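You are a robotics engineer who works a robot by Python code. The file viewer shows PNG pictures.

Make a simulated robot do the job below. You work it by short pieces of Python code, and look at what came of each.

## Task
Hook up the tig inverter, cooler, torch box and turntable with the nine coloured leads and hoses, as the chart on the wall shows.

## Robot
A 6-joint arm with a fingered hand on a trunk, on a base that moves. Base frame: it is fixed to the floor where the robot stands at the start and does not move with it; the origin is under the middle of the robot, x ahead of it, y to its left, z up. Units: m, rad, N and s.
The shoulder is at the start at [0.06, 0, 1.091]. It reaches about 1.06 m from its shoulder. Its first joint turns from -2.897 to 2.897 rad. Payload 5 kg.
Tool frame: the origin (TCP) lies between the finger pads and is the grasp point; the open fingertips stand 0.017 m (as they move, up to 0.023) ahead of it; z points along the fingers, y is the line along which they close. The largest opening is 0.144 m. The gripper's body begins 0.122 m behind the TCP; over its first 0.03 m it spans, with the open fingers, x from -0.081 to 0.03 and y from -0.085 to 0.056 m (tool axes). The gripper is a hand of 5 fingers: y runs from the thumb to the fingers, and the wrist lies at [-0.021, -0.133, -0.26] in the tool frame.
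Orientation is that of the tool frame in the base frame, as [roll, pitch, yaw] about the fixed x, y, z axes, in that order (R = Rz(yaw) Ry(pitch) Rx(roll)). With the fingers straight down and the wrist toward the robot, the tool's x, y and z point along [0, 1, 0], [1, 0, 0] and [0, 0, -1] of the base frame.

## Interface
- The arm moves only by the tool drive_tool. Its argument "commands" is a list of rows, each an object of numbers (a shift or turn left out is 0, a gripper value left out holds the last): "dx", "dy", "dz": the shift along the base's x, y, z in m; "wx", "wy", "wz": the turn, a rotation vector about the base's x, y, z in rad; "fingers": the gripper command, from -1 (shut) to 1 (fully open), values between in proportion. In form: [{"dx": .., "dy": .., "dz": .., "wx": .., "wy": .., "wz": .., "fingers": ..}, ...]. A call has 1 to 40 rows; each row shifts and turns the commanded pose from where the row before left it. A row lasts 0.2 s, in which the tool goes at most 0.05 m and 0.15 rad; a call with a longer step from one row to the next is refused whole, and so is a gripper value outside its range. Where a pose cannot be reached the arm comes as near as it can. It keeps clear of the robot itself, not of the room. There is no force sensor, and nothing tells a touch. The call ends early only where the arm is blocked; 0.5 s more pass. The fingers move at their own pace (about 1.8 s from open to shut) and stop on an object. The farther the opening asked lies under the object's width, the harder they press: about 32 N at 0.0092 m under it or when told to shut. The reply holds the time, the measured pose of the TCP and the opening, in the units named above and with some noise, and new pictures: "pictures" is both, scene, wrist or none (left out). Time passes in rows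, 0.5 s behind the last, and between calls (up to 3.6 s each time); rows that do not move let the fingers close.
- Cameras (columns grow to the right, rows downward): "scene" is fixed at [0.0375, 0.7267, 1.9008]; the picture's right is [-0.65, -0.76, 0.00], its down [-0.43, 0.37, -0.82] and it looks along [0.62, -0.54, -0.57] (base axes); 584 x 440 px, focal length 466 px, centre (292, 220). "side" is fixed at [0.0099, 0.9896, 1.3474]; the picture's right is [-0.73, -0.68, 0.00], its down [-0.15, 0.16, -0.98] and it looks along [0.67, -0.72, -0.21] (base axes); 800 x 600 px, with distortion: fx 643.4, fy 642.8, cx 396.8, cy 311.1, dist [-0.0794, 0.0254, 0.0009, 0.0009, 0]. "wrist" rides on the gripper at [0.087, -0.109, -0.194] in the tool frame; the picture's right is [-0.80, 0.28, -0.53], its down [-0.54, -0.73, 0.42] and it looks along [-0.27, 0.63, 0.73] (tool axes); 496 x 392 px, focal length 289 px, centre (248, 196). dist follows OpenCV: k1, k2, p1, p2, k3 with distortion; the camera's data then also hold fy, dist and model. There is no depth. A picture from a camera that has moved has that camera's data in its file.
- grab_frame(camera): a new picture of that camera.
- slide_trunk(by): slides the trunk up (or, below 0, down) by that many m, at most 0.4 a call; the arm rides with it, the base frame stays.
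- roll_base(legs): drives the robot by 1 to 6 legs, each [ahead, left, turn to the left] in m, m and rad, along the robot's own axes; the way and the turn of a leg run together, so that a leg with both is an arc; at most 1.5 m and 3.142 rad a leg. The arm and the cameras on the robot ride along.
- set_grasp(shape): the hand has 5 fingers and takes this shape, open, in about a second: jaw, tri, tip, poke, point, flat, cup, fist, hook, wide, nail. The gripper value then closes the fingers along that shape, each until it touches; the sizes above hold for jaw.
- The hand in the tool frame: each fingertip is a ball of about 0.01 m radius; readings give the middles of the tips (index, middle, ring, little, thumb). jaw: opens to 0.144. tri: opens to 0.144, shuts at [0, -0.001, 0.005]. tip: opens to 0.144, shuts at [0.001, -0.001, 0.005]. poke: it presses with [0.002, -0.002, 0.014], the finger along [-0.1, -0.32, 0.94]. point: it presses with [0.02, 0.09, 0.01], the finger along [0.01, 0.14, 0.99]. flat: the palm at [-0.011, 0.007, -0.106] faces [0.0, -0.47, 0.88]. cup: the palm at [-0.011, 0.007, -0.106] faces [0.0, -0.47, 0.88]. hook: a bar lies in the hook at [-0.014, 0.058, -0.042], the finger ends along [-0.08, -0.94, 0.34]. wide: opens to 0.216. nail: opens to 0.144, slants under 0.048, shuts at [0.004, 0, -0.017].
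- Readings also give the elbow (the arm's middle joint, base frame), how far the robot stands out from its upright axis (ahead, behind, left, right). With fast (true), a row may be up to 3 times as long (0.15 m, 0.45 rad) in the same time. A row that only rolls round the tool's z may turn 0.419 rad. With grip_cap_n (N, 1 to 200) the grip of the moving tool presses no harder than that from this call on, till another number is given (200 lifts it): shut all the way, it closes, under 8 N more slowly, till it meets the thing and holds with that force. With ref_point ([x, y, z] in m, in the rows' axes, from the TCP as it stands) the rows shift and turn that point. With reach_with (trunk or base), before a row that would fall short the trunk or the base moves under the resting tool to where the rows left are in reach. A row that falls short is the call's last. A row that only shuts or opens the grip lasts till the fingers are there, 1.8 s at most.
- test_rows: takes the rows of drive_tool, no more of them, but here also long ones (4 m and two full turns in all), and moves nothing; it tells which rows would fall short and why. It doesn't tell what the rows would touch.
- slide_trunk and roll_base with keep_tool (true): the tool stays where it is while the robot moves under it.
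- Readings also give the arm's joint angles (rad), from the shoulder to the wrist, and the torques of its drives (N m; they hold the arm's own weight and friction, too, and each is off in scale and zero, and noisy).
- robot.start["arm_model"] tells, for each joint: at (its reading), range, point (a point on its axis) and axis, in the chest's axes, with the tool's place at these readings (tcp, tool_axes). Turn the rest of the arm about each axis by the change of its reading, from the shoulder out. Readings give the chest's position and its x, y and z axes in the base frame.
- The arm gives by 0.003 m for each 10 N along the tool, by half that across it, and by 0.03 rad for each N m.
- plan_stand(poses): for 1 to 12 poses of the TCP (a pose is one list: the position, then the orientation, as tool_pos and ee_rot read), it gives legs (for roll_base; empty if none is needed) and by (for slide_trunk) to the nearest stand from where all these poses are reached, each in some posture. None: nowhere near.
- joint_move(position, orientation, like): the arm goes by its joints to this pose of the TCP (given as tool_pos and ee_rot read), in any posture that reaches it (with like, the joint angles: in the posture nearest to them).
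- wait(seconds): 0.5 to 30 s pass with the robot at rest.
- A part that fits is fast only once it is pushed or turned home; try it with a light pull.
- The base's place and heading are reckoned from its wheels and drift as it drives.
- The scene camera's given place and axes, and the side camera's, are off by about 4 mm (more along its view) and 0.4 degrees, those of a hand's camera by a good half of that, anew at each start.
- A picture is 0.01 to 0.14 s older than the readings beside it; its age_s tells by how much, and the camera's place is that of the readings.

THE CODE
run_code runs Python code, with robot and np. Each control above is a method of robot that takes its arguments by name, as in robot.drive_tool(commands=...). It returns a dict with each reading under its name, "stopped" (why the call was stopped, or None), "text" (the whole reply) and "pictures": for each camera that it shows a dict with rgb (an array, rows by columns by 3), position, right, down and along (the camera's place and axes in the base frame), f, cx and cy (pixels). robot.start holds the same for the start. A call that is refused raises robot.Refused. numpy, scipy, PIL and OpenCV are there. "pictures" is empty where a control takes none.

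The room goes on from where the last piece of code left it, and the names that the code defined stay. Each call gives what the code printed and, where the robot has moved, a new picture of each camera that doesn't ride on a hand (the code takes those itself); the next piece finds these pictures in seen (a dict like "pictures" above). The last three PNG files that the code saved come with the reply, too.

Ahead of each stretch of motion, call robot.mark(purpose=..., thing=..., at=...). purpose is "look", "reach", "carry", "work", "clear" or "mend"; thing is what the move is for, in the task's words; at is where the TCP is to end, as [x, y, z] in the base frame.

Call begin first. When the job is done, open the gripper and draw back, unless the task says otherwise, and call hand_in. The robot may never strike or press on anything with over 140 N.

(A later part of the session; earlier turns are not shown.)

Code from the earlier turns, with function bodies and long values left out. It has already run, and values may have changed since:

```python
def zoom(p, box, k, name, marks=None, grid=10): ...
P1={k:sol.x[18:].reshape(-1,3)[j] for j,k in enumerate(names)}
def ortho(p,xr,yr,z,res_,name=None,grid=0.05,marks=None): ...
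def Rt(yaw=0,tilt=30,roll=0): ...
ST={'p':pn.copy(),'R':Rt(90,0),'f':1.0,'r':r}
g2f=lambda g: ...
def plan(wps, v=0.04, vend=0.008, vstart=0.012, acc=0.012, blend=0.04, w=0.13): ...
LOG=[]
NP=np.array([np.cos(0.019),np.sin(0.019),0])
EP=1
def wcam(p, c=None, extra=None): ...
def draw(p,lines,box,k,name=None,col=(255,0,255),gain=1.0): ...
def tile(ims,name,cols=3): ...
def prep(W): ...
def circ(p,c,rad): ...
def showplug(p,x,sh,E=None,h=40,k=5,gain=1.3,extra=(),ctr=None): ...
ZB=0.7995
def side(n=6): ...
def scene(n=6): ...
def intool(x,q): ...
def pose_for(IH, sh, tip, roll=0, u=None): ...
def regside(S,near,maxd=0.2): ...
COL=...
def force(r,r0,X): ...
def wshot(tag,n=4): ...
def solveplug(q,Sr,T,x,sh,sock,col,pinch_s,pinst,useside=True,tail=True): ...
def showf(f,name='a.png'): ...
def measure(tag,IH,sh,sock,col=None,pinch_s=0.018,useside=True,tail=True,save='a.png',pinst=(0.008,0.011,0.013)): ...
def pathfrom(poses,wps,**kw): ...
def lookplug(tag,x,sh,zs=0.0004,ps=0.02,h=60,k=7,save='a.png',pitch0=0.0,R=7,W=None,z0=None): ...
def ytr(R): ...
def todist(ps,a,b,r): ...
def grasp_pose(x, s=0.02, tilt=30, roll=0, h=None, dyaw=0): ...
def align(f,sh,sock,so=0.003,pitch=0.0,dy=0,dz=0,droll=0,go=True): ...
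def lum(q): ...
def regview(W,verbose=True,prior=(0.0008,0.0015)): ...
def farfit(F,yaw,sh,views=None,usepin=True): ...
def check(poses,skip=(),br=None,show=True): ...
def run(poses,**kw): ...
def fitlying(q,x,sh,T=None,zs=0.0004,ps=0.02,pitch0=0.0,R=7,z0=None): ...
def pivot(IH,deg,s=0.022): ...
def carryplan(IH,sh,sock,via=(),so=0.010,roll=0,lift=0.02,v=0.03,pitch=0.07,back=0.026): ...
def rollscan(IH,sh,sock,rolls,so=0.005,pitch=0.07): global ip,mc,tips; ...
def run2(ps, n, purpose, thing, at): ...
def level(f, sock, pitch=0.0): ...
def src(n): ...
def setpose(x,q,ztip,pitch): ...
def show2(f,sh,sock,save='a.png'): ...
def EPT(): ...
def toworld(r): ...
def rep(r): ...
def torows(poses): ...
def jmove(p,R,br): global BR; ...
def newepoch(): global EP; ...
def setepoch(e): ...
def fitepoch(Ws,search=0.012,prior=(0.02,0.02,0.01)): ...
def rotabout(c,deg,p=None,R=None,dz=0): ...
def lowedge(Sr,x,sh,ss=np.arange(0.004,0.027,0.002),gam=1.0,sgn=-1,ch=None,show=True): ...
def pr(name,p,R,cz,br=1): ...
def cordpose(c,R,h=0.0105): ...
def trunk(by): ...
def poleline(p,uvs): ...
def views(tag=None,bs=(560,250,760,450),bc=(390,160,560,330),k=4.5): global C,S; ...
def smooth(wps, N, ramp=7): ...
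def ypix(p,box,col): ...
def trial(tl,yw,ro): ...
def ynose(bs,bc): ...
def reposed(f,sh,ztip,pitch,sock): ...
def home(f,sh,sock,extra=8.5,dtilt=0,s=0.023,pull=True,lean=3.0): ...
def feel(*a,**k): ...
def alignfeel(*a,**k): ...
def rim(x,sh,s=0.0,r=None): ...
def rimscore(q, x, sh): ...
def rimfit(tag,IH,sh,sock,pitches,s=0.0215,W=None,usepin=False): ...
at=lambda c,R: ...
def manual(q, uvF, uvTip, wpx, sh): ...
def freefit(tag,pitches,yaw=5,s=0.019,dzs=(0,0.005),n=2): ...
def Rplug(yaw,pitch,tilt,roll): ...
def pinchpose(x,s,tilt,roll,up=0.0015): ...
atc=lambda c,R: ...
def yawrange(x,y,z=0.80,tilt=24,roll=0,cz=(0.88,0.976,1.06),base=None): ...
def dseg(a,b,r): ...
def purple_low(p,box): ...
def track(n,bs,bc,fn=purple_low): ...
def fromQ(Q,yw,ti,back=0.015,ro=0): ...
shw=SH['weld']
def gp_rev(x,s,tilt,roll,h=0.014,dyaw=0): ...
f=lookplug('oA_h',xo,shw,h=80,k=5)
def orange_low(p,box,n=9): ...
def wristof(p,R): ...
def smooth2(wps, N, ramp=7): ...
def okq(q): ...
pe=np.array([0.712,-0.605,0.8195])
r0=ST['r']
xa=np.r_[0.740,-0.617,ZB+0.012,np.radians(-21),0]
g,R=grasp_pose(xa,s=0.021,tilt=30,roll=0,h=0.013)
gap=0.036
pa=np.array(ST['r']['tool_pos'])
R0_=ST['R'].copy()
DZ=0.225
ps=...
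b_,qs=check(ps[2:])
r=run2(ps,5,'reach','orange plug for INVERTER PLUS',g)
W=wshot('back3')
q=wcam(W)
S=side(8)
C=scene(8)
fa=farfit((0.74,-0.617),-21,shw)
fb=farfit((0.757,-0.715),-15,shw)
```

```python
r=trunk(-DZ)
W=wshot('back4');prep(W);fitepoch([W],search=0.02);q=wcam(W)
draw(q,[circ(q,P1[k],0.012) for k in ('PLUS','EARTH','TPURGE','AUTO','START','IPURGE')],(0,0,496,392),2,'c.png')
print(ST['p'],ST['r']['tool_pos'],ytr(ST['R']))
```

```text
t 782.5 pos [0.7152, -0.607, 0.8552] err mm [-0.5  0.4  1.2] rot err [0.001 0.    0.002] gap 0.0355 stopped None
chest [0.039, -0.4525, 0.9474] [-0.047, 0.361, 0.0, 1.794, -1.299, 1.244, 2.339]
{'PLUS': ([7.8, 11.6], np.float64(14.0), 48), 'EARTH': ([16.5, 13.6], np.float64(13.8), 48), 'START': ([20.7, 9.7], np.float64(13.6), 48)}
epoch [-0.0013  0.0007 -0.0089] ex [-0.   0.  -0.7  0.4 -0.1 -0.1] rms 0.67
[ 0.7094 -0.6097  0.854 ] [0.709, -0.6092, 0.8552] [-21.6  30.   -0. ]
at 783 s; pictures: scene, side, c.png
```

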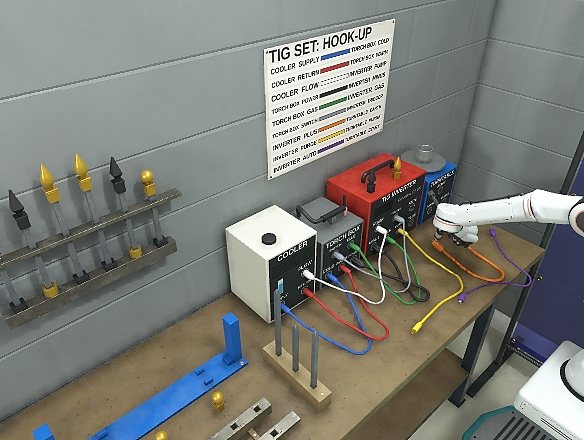

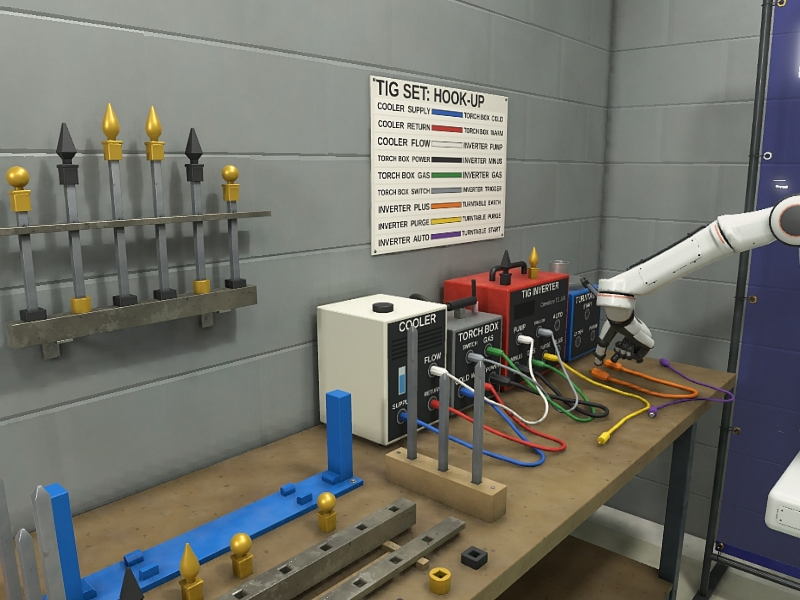

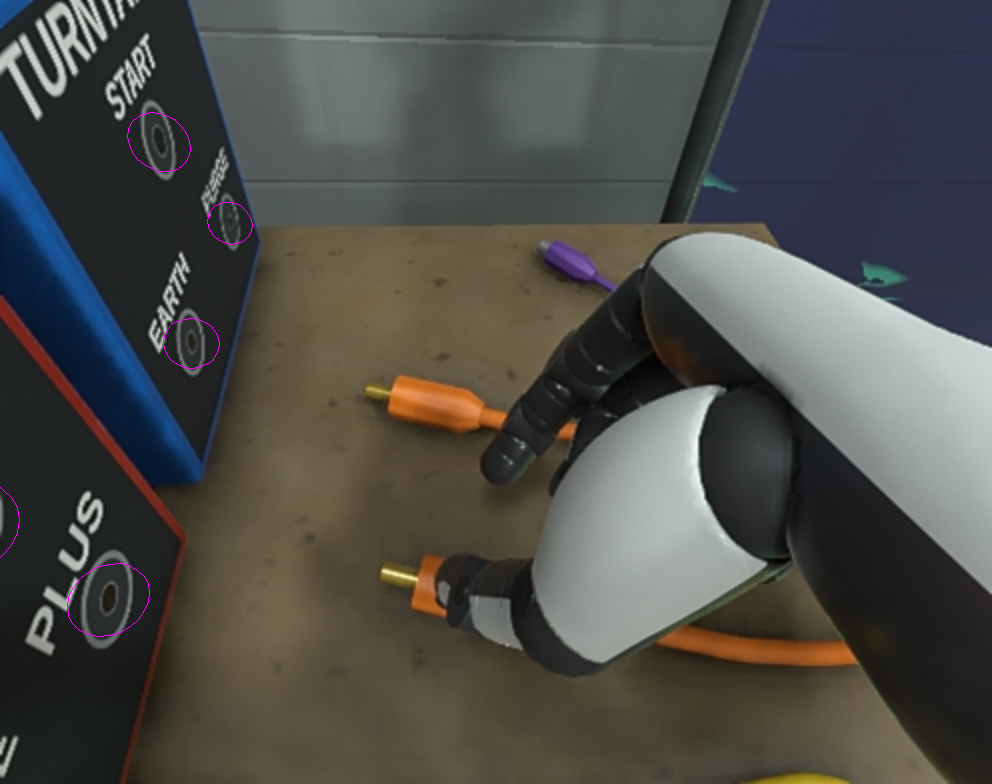

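```python
Ws=[w for w in LOG if w.get('ep')==EP];print([w['tag'] for w in Ws])
W0,W3,W2=[[w for w in Ws if w['tag']==t][0] for t in('back0','back3','back2')]
fitepoch([W,W3,W2,W0],search=0.005)
q3=regview(W3);h3=fitlying(q3,np.r_[0.745,-0.602,ZB+0.012,np.radians(-20),0],shw,None,R=10);print(h3['x'],np.degrees(h3['x'][3]))
f=lookplug('oA_h2',h3['x'],shw,W=W,save=None,R=3,h=50,k=7)
hb=fitlying(f['q'],np.r_[0.755,-0.71,ZB+0.012,np.radians(-20),0],shw,f['T'],R=8);print(hb['x'],np.degrees(hb['x'][3]))
tile([showplug(q3,h3['x'],shw,None,h=35,k=10),f['im'],showplug(f['q'],hb['x'],shw,None,h=35,k=10)],'a.png',3)
```

```text
['back0', 'back1', 'back2', 'back3', 'back4']
{'PLUS': ([-0.1, 0.7], np.float64(14.8), 48), 'EARTH': ([-0.1, 0.6], np.float64(14.8), 48), 'TPURGE': ([-0.6, 0.6], np.float64(14.8), 47), 'START': ([-0.0, 0.9], np.float64(14.8), 48)}
{'PLUS': ([0.2, -3.4], np.float64(14.7), 36), 'AUTO': ([0.2, -2.5], np.float64(14.9), 46)}
{'POWER': ([-1.7, -0.3], np.float64(14.7), 35), 'EARTH': ([-1.1, -0.2], np.float64(14.8), 48), 'PUMP': ([-1.7, -0.4], np.float64(14.9), 36), 'TRIGGER': ([-1.7, -0.3], np.float64(14.9), 35)}
{}
Traceback (most recent call last):
  File "code377", line 3, in <module>
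    fitepoch([W,W3,W2,W0],search=0.005)
    ~~~~~~~~^^^^^^^^^^^^^^^^^^^^^^^^^^^
  File "code227", line 36, in fitepoch
    s=least_squares(res_,np.r_[e0,np.zeros(6*len(Ws))],x_scale=0.001,loss='soft_l1');print('epoch',s.x[:3].round(4),'ex',(s.x[3:]*1e3).round(1),'rms',np.sqrt(np.mean(s.fun**2)).round(2));setepoch(s.x[:3])
  File "code227", line 34, in res_
    r+=list(((fproj(wcam(W,c,ex),[P1[k] for k in ks])-[W['rings'][k]['uv'] for k in ks])/0.1).ravel())+list(ex/([0.0005]*3+[0.001]*3))
              ~~~~~~~~~~~~~~~~~~~~~~~~~~~~~~~~~~~~~~~^~~~~~~~~~~~~~~~~~~~~~~~~~~~~~~~~~
ValueError: operands could not be broadcast together with shapes (0,2) (0,)
at 783 s; pictures: none, as the robot has not moved
```

```python
fitepoch([W],search=0.005)
q3=wcam(W3);h3=fitlying(q3,np.r_[0.745,-0.602,ZB+0.012,np.radians(-20),0],shw,None,R=10);print(h3['x'],np.degrees(h3['x'][3]))
f=lookplug('oA_h2',h3['x'],shw,W=W,save=None,R=4,h=50,k=7)
hb=fitlying(f['q'],np.r_[0.755,-0.71,ZB+0.012,np.radians(-20),0],shw,f['T'],R=8);print(hb['x'],np.degrees(hb['x'][3]))
tile([showplug(q3,h3['x'],shw,None,h=35,k=10),f['im'],showplug(f['q'],hb['x'],shw,None,h=35,k=10)],'a.png',3)
```

```text
{'PLUS': ([-0.1, 0.7], np.float64(14.8), 48), 'EARTH': ([-0.1, 0.6], np.float64(14.8), 48), 'TPURGE': ([-0.6, 0.6], np.float64(14.8), 47), 'START': ([-0.0, 0.9], np.float64(14.8), 48)}
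epoch [-0.0017  0.0002 -0.0084] ex [-0.  -0.  -0.6  0.9 -0.4  0. ] rms 0.62
[ 0.7401 -0.5983  0.8115 -0.3111 -0.0146] -17.822594720516587
reg ['PLUS', 'EARTH', 'TPURGE', 'START'] ex [-0.1 -0.  -0.7  1.  -0.8  0.1] px 0.17
plug [ 0.7407 -0.5995  0.8114 -0.3563 -0.0187] yaw -20.4 moved [ 0.7 -1.2 -0.1] [0.15] arm err [1.1 1.6 1. ]
[ 0.753  -0.7083  0.8116 -0.3656 -0.0352] -20.945324178433406
at 783 s; pictures: none, as the robot has not moved
```

```python
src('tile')
tile([showplug(q3,h3['x'],shw,None,h=35,k=10),showplug(f['q'],f['x'],shw,None,h=35,k=10),showplug(f['q'],hb['x'],shw,None,h=35,k=10)],'b.png',3)
```

```text
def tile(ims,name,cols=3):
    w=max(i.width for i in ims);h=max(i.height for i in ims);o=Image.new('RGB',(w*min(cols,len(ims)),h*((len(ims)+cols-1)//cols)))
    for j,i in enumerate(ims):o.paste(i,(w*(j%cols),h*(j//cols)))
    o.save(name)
at 783 s; pictures: none, as the robot has not moved
```

```python
tile([showplug(q3,h3['x'],shw,None,h=35,k=7),showplug(f['q'],f['x'],shw,None,h=35,k=7),showplug(f['q'],hb['x'],shw,None,h=35,k=7)],'b.png',3)
```

```text
at 783 s; pictures: b.png
```

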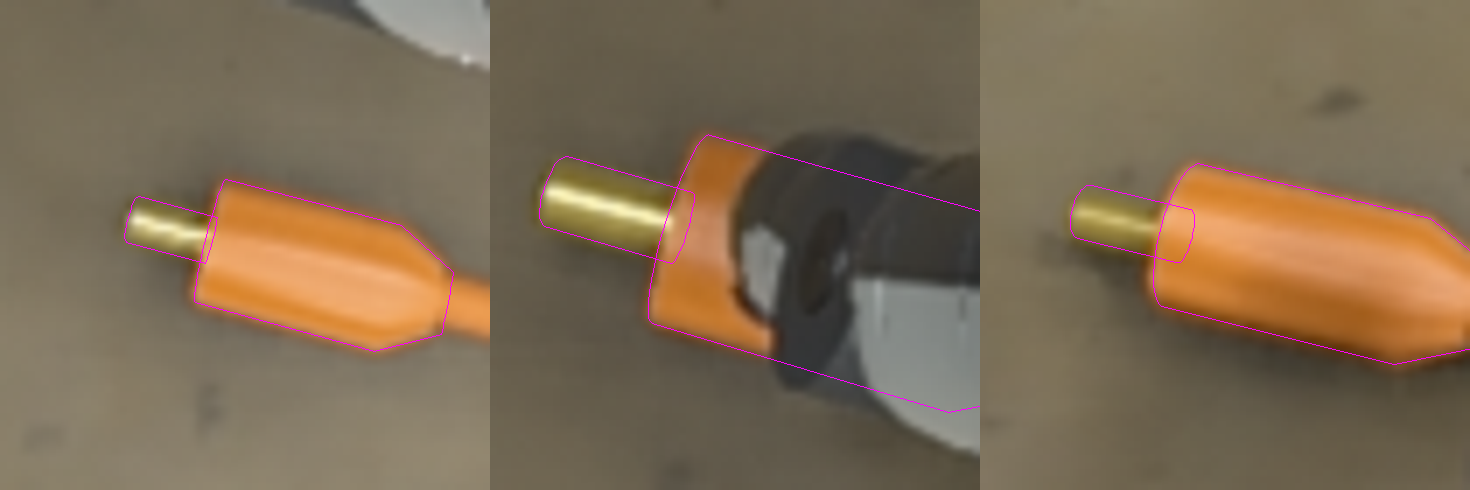

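```python
xa=f['x'].copy();xa[3]=np.radians(-18.5);xa[4]=0
def tipgrip(x,err,tag,s=0.023,tilt=30,h=0.012,gap=0.036,k=0.75):
    global r0
    g,R=grasp_pose(x,s=s,tilt=tilt,roll=0,h=h);g=g-err*k
    ps=plan([(g+[0,0,0.024],R,gap,0.012),(g+[0,0,0.008],R,gap,0.009),(g,R,0.033,0.005)],v=0.012,vstart=0.006,vend=0.003,blend=0.008)
    check(ps,skip=('bench',));r0=ST['r'];r=run(ps+[(g,R,-1.0)],grip_cap_n=8)
    print(np.array(r['fingertips'])[[0,4]].tolist(),'force',force(r,r0,g)[0])
    fg=lookplug(tag,x,shw,h=50,k=8,zs=0.0007,ps=0.015,R=4);fg['IH']=intool(fg['x'],fg['q']);print('tips over bench',(fg['T'][:,2]-ZB)*1e3,fg['IH']);return fg
fg=tipgrip(xa,f['err'],'oA_g3')
```

```text
rows 6 clear (0.0977, 'inv', 64, 0) J4 -1.32..-1.30 J5 1.16..1.23 J6 2.36..2.44 elbow 1.80..1.83 maxstep 0.02
t 784.7 pos [0.7151, -0.5925, 0.8183] err mm [-0.3 -0.   4.1] rot err [-0.    -0.002  0.001] gap 0.0197 stopped None
[[0.001, 0.0193, 0.0062], [0.0003, -0.0238, 0.0044]] force [ 1.4 -0.7  4.7]
reg ['PLUS', 'EARTH', 'TPURGE', 'START'] ex [ 0.6  1.2 -0.2  0.7 -1.3  1. ] px 0.2
plug [ 0.7422 -0.5977  0.8109 -0.3064 -0.0199] yaw -17.6 moved [ 1.4  1.8 -0.5] [0.1] arm err [1.2 2.4 3.5]
tips over bench [13.2604 14.5207] (array([ 0.0197, -0.0009,  0.0192]), array([ 0.8541, -0.0156,  0.52  ]))
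at 785 s; pictures: scene, side, a.png
```

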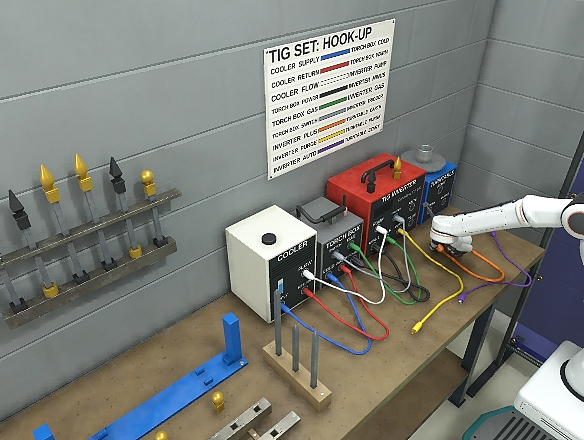

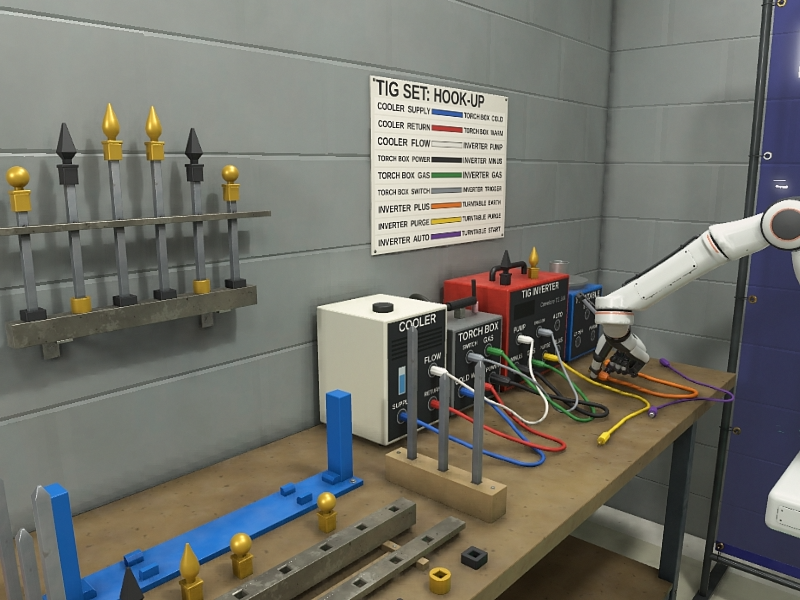

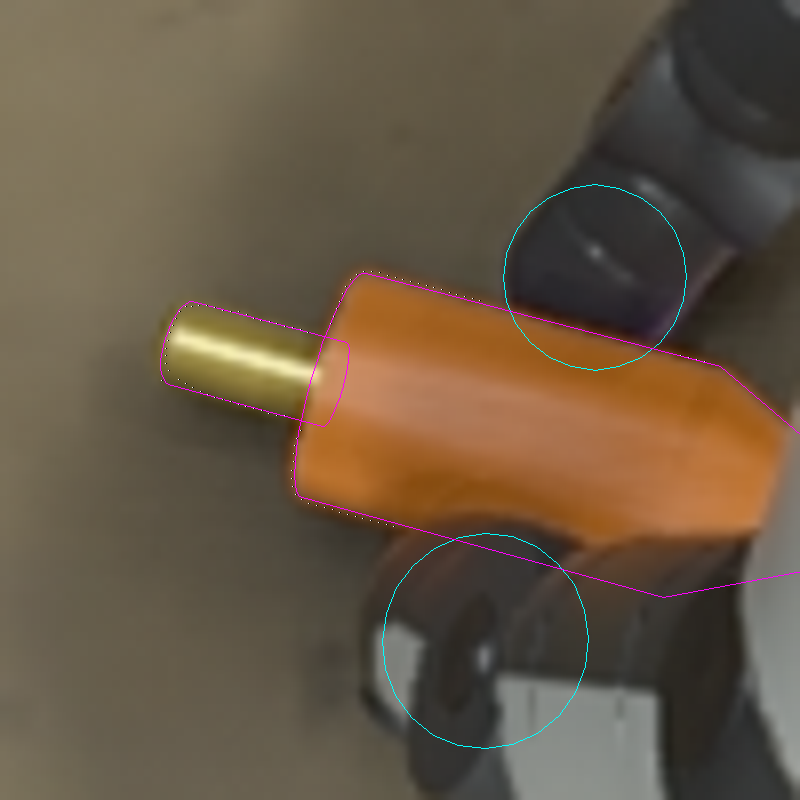

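```python
sock='PLUS';sh=shw;IH=pivot(fg['IH'],4,0.023)
rollscan(IH,sh,sock,(0,10,20,28),so=0.010,pitch=0.02)
for ro in (0,10,20,28):
    p_,R_=pose_for(IH,sh,P1[sock]-NP*0.005,roll=ro);pend=p_+NP*0.026
    o=[]
    for nb in ('IPURGE','TRIGGER'):
        o.append(todist([(p_,R_,g2f(0.02)),(pend,R_,g2f(0.034))],P1[nb],P1[nb]-NP*0.05,0.009))
    print(ro,o)
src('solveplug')
```

```text
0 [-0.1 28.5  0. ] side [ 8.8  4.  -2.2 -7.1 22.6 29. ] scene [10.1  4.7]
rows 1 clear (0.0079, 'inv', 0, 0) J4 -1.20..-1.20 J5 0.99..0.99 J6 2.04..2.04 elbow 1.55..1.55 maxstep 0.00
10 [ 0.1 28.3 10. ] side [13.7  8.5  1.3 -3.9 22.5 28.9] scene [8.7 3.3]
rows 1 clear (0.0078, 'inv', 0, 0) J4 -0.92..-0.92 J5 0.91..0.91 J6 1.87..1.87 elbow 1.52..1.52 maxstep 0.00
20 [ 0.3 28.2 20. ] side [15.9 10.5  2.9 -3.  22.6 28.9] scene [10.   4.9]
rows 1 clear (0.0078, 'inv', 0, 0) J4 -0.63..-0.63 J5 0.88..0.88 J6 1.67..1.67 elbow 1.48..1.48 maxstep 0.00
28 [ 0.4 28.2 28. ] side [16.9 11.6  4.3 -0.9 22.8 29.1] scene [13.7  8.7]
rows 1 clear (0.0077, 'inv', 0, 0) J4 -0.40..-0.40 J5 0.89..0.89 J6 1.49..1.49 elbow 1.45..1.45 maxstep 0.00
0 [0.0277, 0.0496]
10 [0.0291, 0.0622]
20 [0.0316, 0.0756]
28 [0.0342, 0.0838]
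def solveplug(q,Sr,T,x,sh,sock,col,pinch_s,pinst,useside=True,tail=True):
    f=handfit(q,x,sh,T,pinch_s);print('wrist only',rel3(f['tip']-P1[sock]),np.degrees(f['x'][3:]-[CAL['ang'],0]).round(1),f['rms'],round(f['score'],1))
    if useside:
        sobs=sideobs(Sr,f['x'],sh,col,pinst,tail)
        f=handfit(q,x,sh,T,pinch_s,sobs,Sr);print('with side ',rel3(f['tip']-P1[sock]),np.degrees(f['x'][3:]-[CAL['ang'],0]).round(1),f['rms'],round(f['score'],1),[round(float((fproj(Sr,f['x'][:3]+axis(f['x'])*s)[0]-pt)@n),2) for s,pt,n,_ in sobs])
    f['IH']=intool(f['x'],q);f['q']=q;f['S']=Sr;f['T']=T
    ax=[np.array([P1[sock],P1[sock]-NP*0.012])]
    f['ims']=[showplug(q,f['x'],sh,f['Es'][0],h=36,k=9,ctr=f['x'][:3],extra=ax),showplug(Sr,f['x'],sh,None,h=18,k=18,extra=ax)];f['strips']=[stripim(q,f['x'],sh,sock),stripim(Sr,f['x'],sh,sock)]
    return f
at 785 s; pictures: none, as the robot has not moved
```

```python
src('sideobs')
ps=carryplan(IH,sh,sock,via=[],so=0.010,roll=8,pitch=0.03,v=0.02,back=0.03,lift=0.018)
robot.mark(purpose='carry',thing='orange lead plug to INVERTER PLUS',at=[round(float(v),3) for v in ps[-1][0]])
r=run(ps,grip_cap_n=200)
f=measure('oA_m1',IH,sh,sock,useside=False,pinch_s=0.023)
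_=lowedge(f['S'],f['x'],sh,ss=np.arange(0.004,0.037,0.003))
```

```text
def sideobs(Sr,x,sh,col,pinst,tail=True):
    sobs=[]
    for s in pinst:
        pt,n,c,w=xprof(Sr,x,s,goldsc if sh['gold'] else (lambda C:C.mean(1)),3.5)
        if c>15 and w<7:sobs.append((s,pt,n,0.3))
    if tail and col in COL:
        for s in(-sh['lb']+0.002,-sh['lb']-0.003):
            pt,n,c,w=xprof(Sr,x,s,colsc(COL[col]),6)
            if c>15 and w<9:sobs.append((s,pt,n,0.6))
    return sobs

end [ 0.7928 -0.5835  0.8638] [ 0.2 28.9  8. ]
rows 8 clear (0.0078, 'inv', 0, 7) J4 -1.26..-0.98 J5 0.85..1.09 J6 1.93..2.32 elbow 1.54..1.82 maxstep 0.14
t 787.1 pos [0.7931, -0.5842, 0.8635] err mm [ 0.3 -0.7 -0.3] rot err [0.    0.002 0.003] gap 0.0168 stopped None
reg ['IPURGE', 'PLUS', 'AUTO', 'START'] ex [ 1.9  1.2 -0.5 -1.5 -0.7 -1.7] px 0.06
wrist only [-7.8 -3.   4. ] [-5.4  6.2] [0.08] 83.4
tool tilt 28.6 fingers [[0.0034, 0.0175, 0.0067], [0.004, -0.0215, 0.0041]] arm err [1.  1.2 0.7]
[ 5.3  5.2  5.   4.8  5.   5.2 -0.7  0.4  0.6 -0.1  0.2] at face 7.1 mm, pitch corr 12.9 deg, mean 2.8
at 787 s; pictures: scene, side, a.png
```

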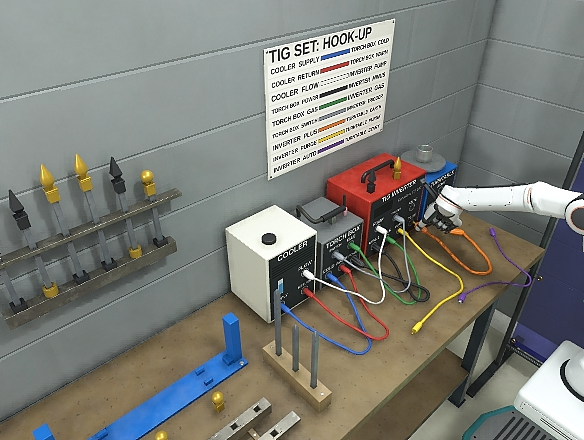

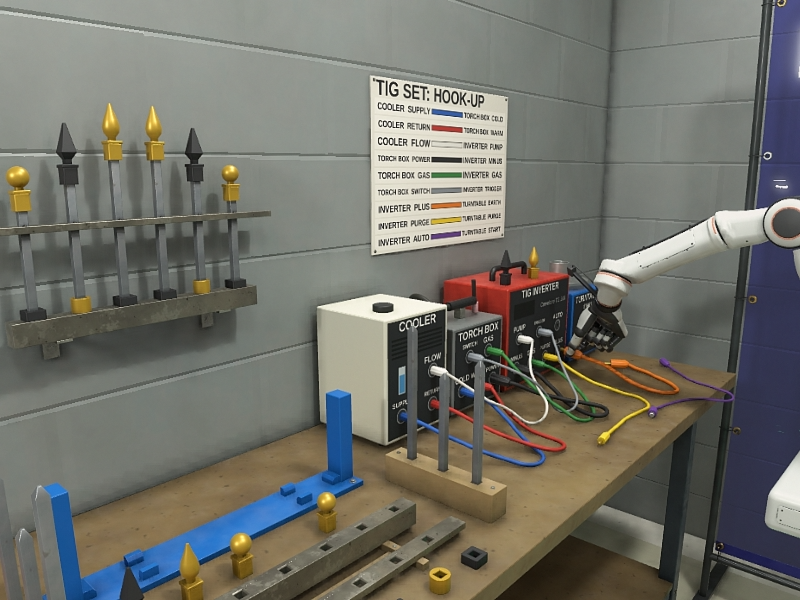

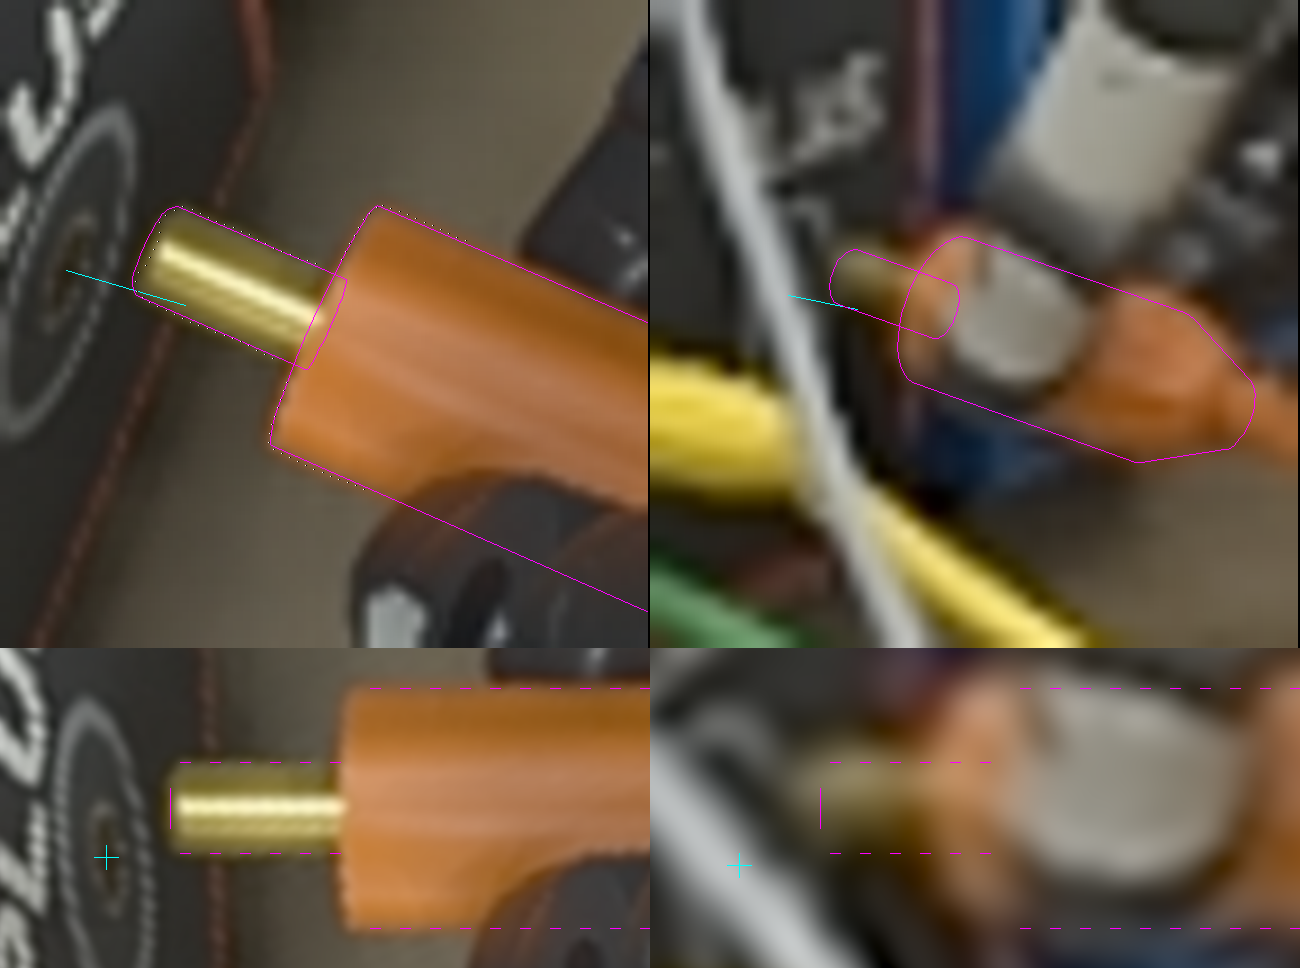

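```python
print(COL.keys());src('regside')
Sraw=side(6);Sr,info=regside(Sraw,P1[sock]);print(info,regside(Sraw,P1['AUTO'])[1],regside(Sraw,P1['IPURGE'])[1])
f2=solveplug(f['q'],Sr,f['T'],f['x'],sh,sock,'orange',0.023,(0.008,0.011,0.013,0.015));showf(f2,'a.png')
```

```text
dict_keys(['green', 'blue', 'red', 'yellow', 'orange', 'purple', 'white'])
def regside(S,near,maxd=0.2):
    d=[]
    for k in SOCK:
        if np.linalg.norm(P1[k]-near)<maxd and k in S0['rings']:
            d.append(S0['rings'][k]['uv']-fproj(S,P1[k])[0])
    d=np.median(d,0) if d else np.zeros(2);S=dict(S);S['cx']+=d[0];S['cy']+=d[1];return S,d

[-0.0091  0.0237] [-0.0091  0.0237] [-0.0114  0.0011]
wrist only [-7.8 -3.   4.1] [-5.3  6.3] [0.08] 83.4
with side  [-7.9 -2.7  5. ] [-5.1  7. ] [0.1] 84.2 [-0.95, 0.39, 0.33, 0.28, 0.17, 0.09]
at 787 s; pictures: a.png
```

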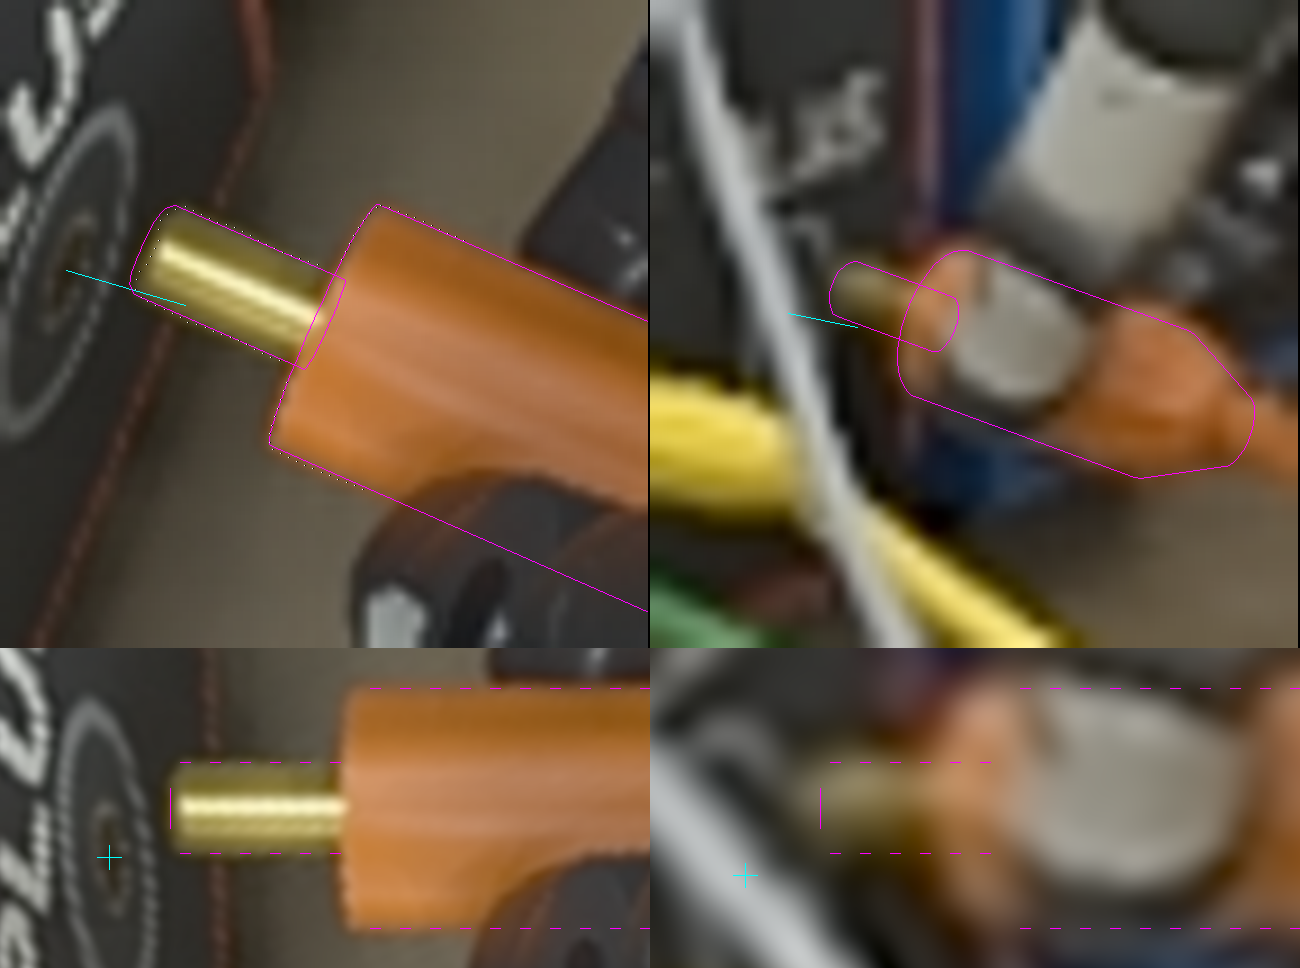

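```python
g_=reposed(f2,sh,5.3,7.2,sock)
r=align(g_,sh,sock,so=0.0035,pitch=0.01)
f=measure('oA_m2',g_['IH'],sh,sock,col='orange',pinch_s=0.023,pinst=(0.010,0.012,0.014))
```

```text
tip [-7.9 -2.6  5.3] [-5.   7.2]
rows 6 clear (0.0079, 'inv', 0, 5) J4 -0.97..-0.89 J5 0.89..1.00 J6 1.65..1.89 elbow 1.44..1.63 maxstep 0.11
t 788.8 pos [0.8, -0.5851, 0.8641] err mm [ 2.4 -0.2  0.2] rot err [-0.001  0.003 -0.001] gap 0.0162 stopped None
reg ['AUTO'] ex [ 2.   0.8 -0.   0.3 -0.4  0.3] px 0.01
photo reg n 8478 ex [ 1.9  1.1  0.2 -1.3 -0.3  0.5] corr 0.958
wrist only [-3.  -0.3 -2.7] [-0.7 -3.5] [0.06] 78.1
with side  [-2.7  0.9  0.8] [ 0.4 -0.2] [0.08] 77.4 [0.02, 0.09, 0.15, 0.16, -0.35]
tool tilt 22.0 fingers [[0.0006, 0.0169, 0.0051], [0.0028, -0.0202, 0.0038]] arm err [2.2 1.6 0.9]
at 789 s; pictures: scene, side, a.png
```

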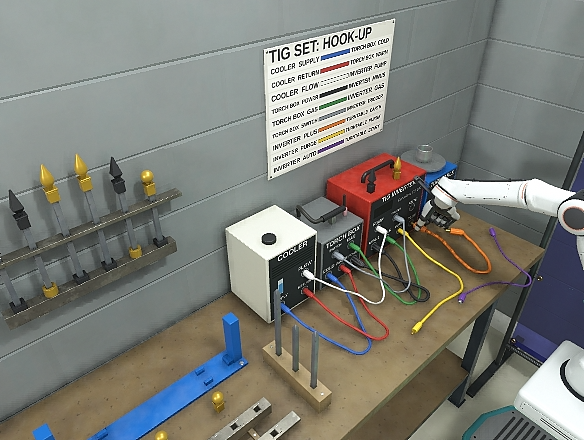

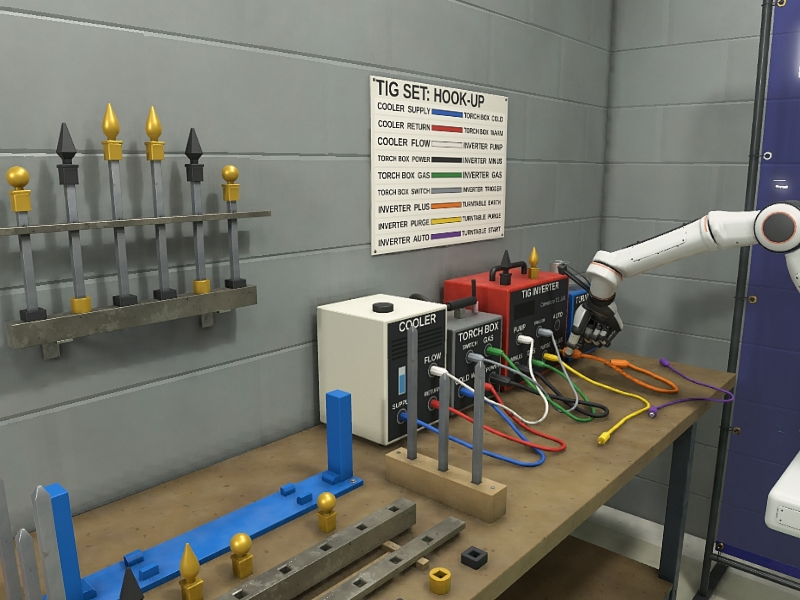

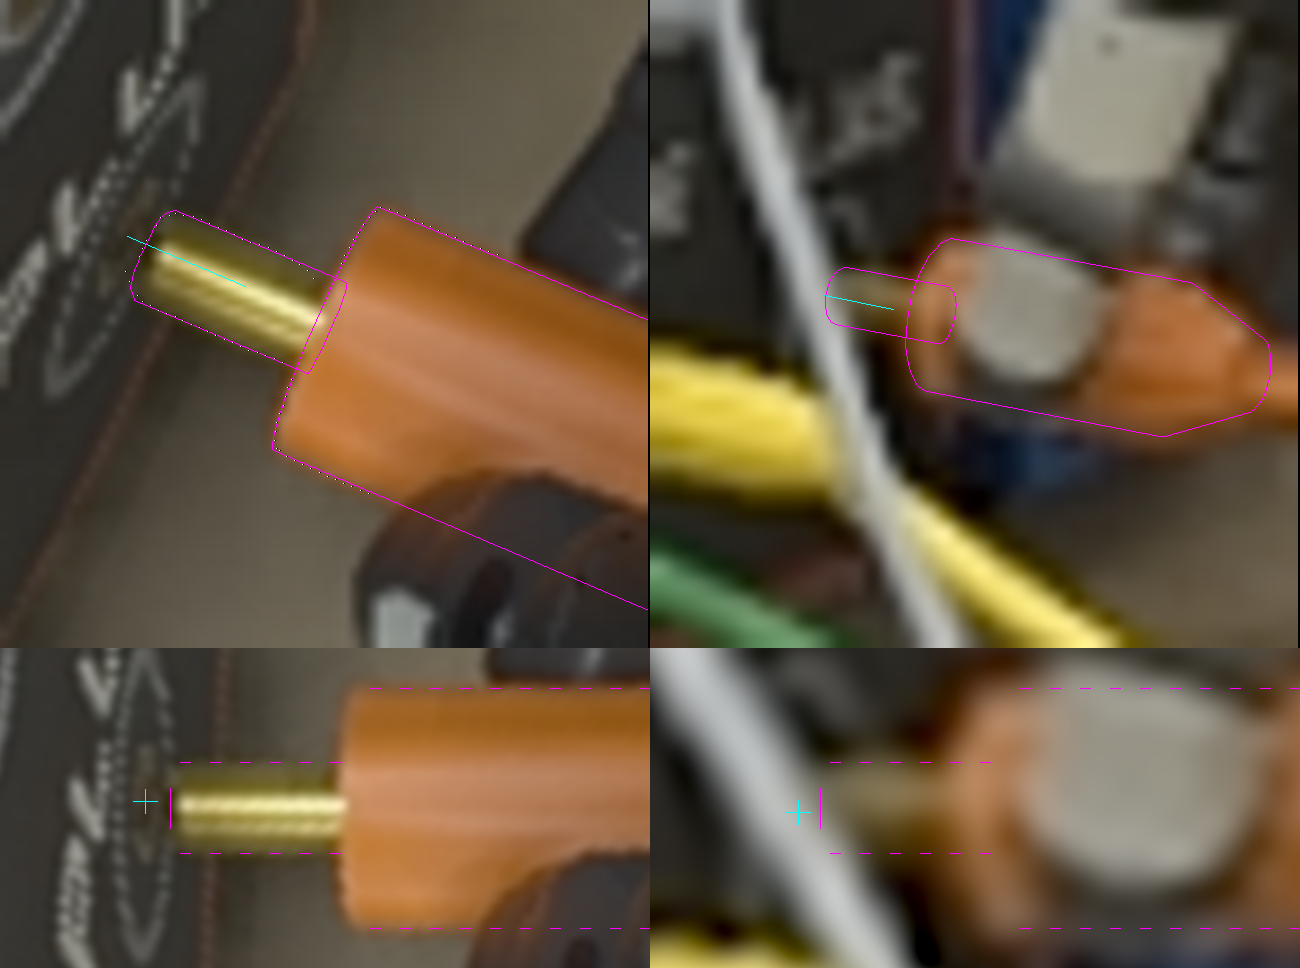

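```python
robot.mark(purpose='work',thing='push orange lead plug into INVERTER PLUS',at=[round(float(v),3) for v in ST['p']+NP*0.021])
f=feel(f,sh,sock,dy=-0.7,dz=-0.6,depth=4.2)
```

```text
t 790.0 pos [0.8027, -0.5862, 0.8642] err mm [-1.8 -0.7  0.9] rot err [-0.003  0.003 -0.001] gap 0.0162 stopped None
reg ['AUTO'] ex [ 1.6  0.6 -0.   0.3 -0.4  0.2] px 0.01
photo reg n 7523 ex [ 1.6  0.7  0.  -0.3 -0.8 -0.4] corr 0.956
face-socket [-16.3  -0.3  -0.1] tip [ 1.7  0.3 -0.2] face if no slip [-15.5  -1.   -0.4] [ 2.  -0.5] [0.1]
fingers [[0.0006, 0.0169, 0.0051], [0.0015, -0.0194, 0.0045]] arm err [0.5 0.6 0.2] force [-1.8  0.3  0.5]
at 790 s; pictures: scene, side, a.png
```

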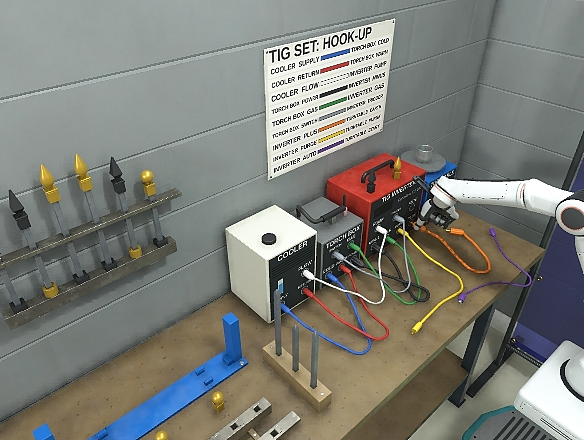

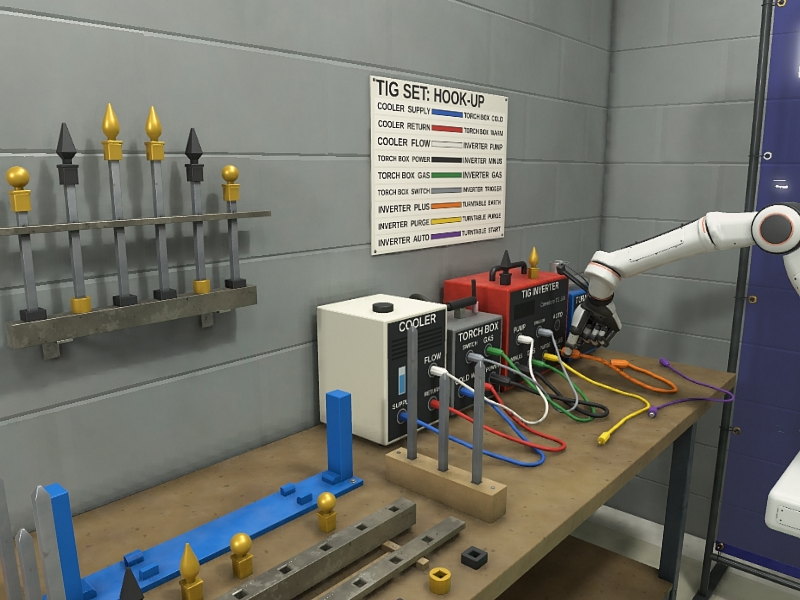

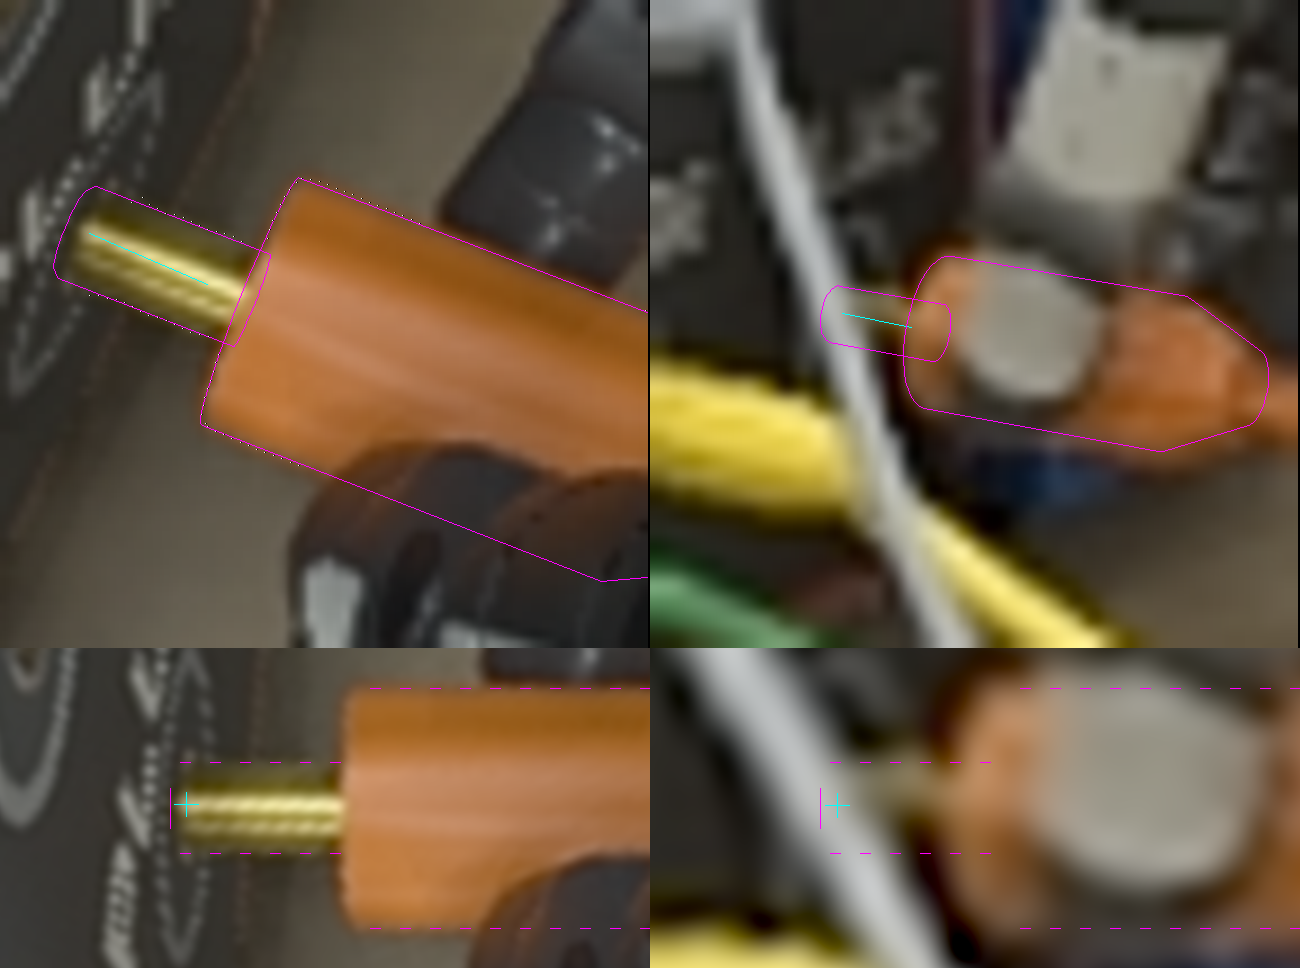

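```python
f=home(level(f,sock,0.0),sh,sock,s=0.023,extra=8.0,lean=3)
```

```text
push [24.3  3.9  0.9] standing lag 0.0
t 793.0 pos [0.8216, -0.5836, 0.8652] err mm [-7.2 -2.3  1. ] rot err [-0.001  0.011 -0.012] gap 0.0163 stopped None
photo reg n 2226 ex [ 1.   1.8 -0.5  0.6 -0.7 -0. ] corr 0.931
face-socket [-0.3  0.4  0.4] tip [17.7  0.8  0.1] face if no slip [1.6 1.  0.4] [ 1.4 -1. ] [0.09]
fingers [[0.0006, 0.0169, 0.0051], [0.0002, -0.0201, 0.0032]] arm err [-5.9 -1.7 -0. ] force [-20.8  -3.3   0.9]
t 793.8 pos [0.8205, -0.5847, 0.8651] err mm [ 2.9 -0.3  1.8] rot err [-0.001  0.002 -0.001] gap 0.0159 stopped None
photo reg n 3358 ex [ 1.8  0.6 -0.5 -0.1 -0.1 -0.4] corr 0.939
face-socket [-0.3 -0.5  1. ] tip [17.6 -0.9  0.5] face if no slip [-1.9  0.3  1. ] [-1.5 -1.7] [0.08]
fingers [[0.0006, 0.0169, 0.0051], [0.0028, -0.0202, 0.0033]] arm err [3.7 0.9 1.2] force [ 5.7 -0.5 -2.1]
at 794 s; pictures: scene, side, b.png, a.png
```

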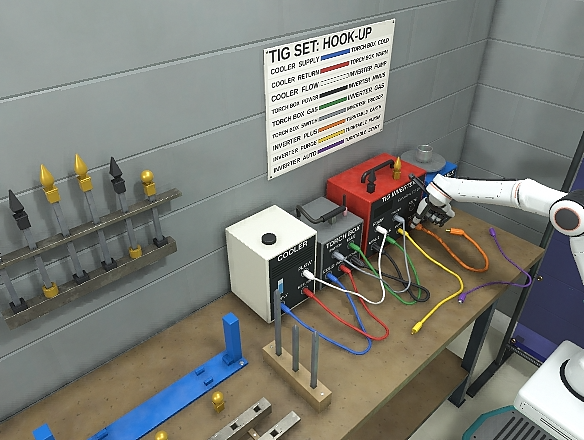

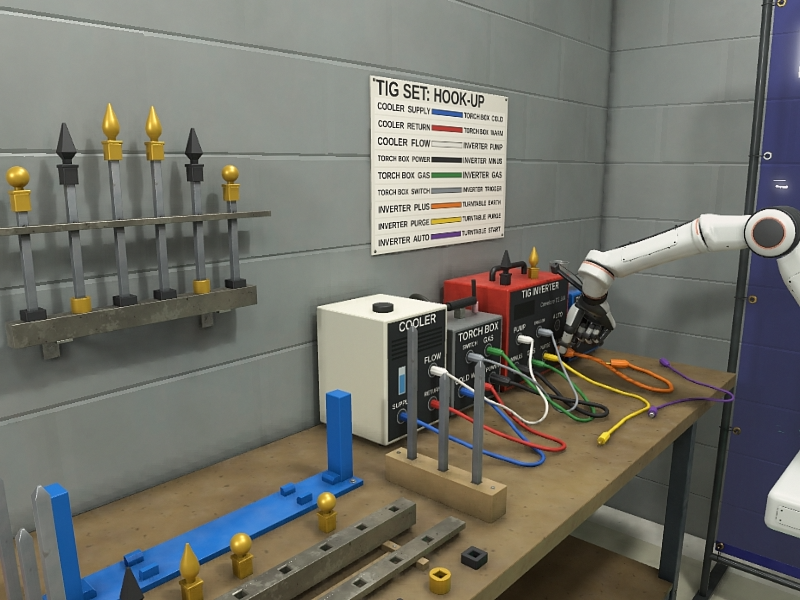

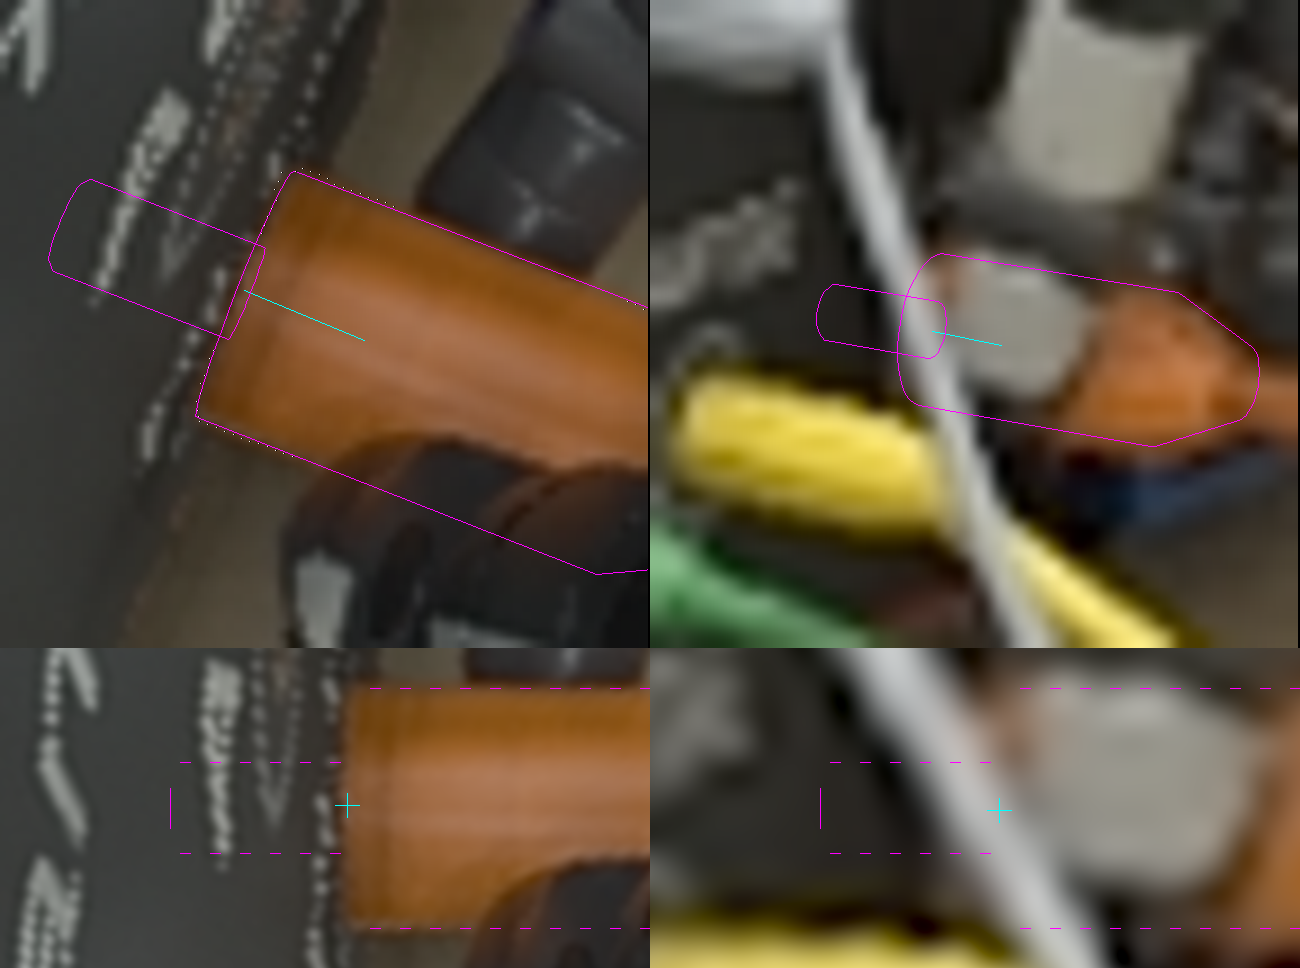

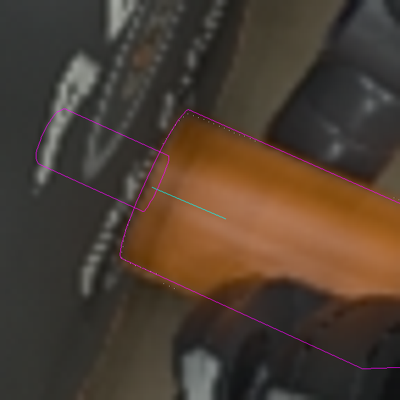

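```python
S=side(6);C=scene(6);ortho(C,(0.38,0.87),(-0.92,-0.35),ZB+0.012,0.0007,'a.png');zoom(S,(560,320,760,430),6,'c.png',grid=10)
```

```text
at 794 s; pictures: a.png, c.png
```

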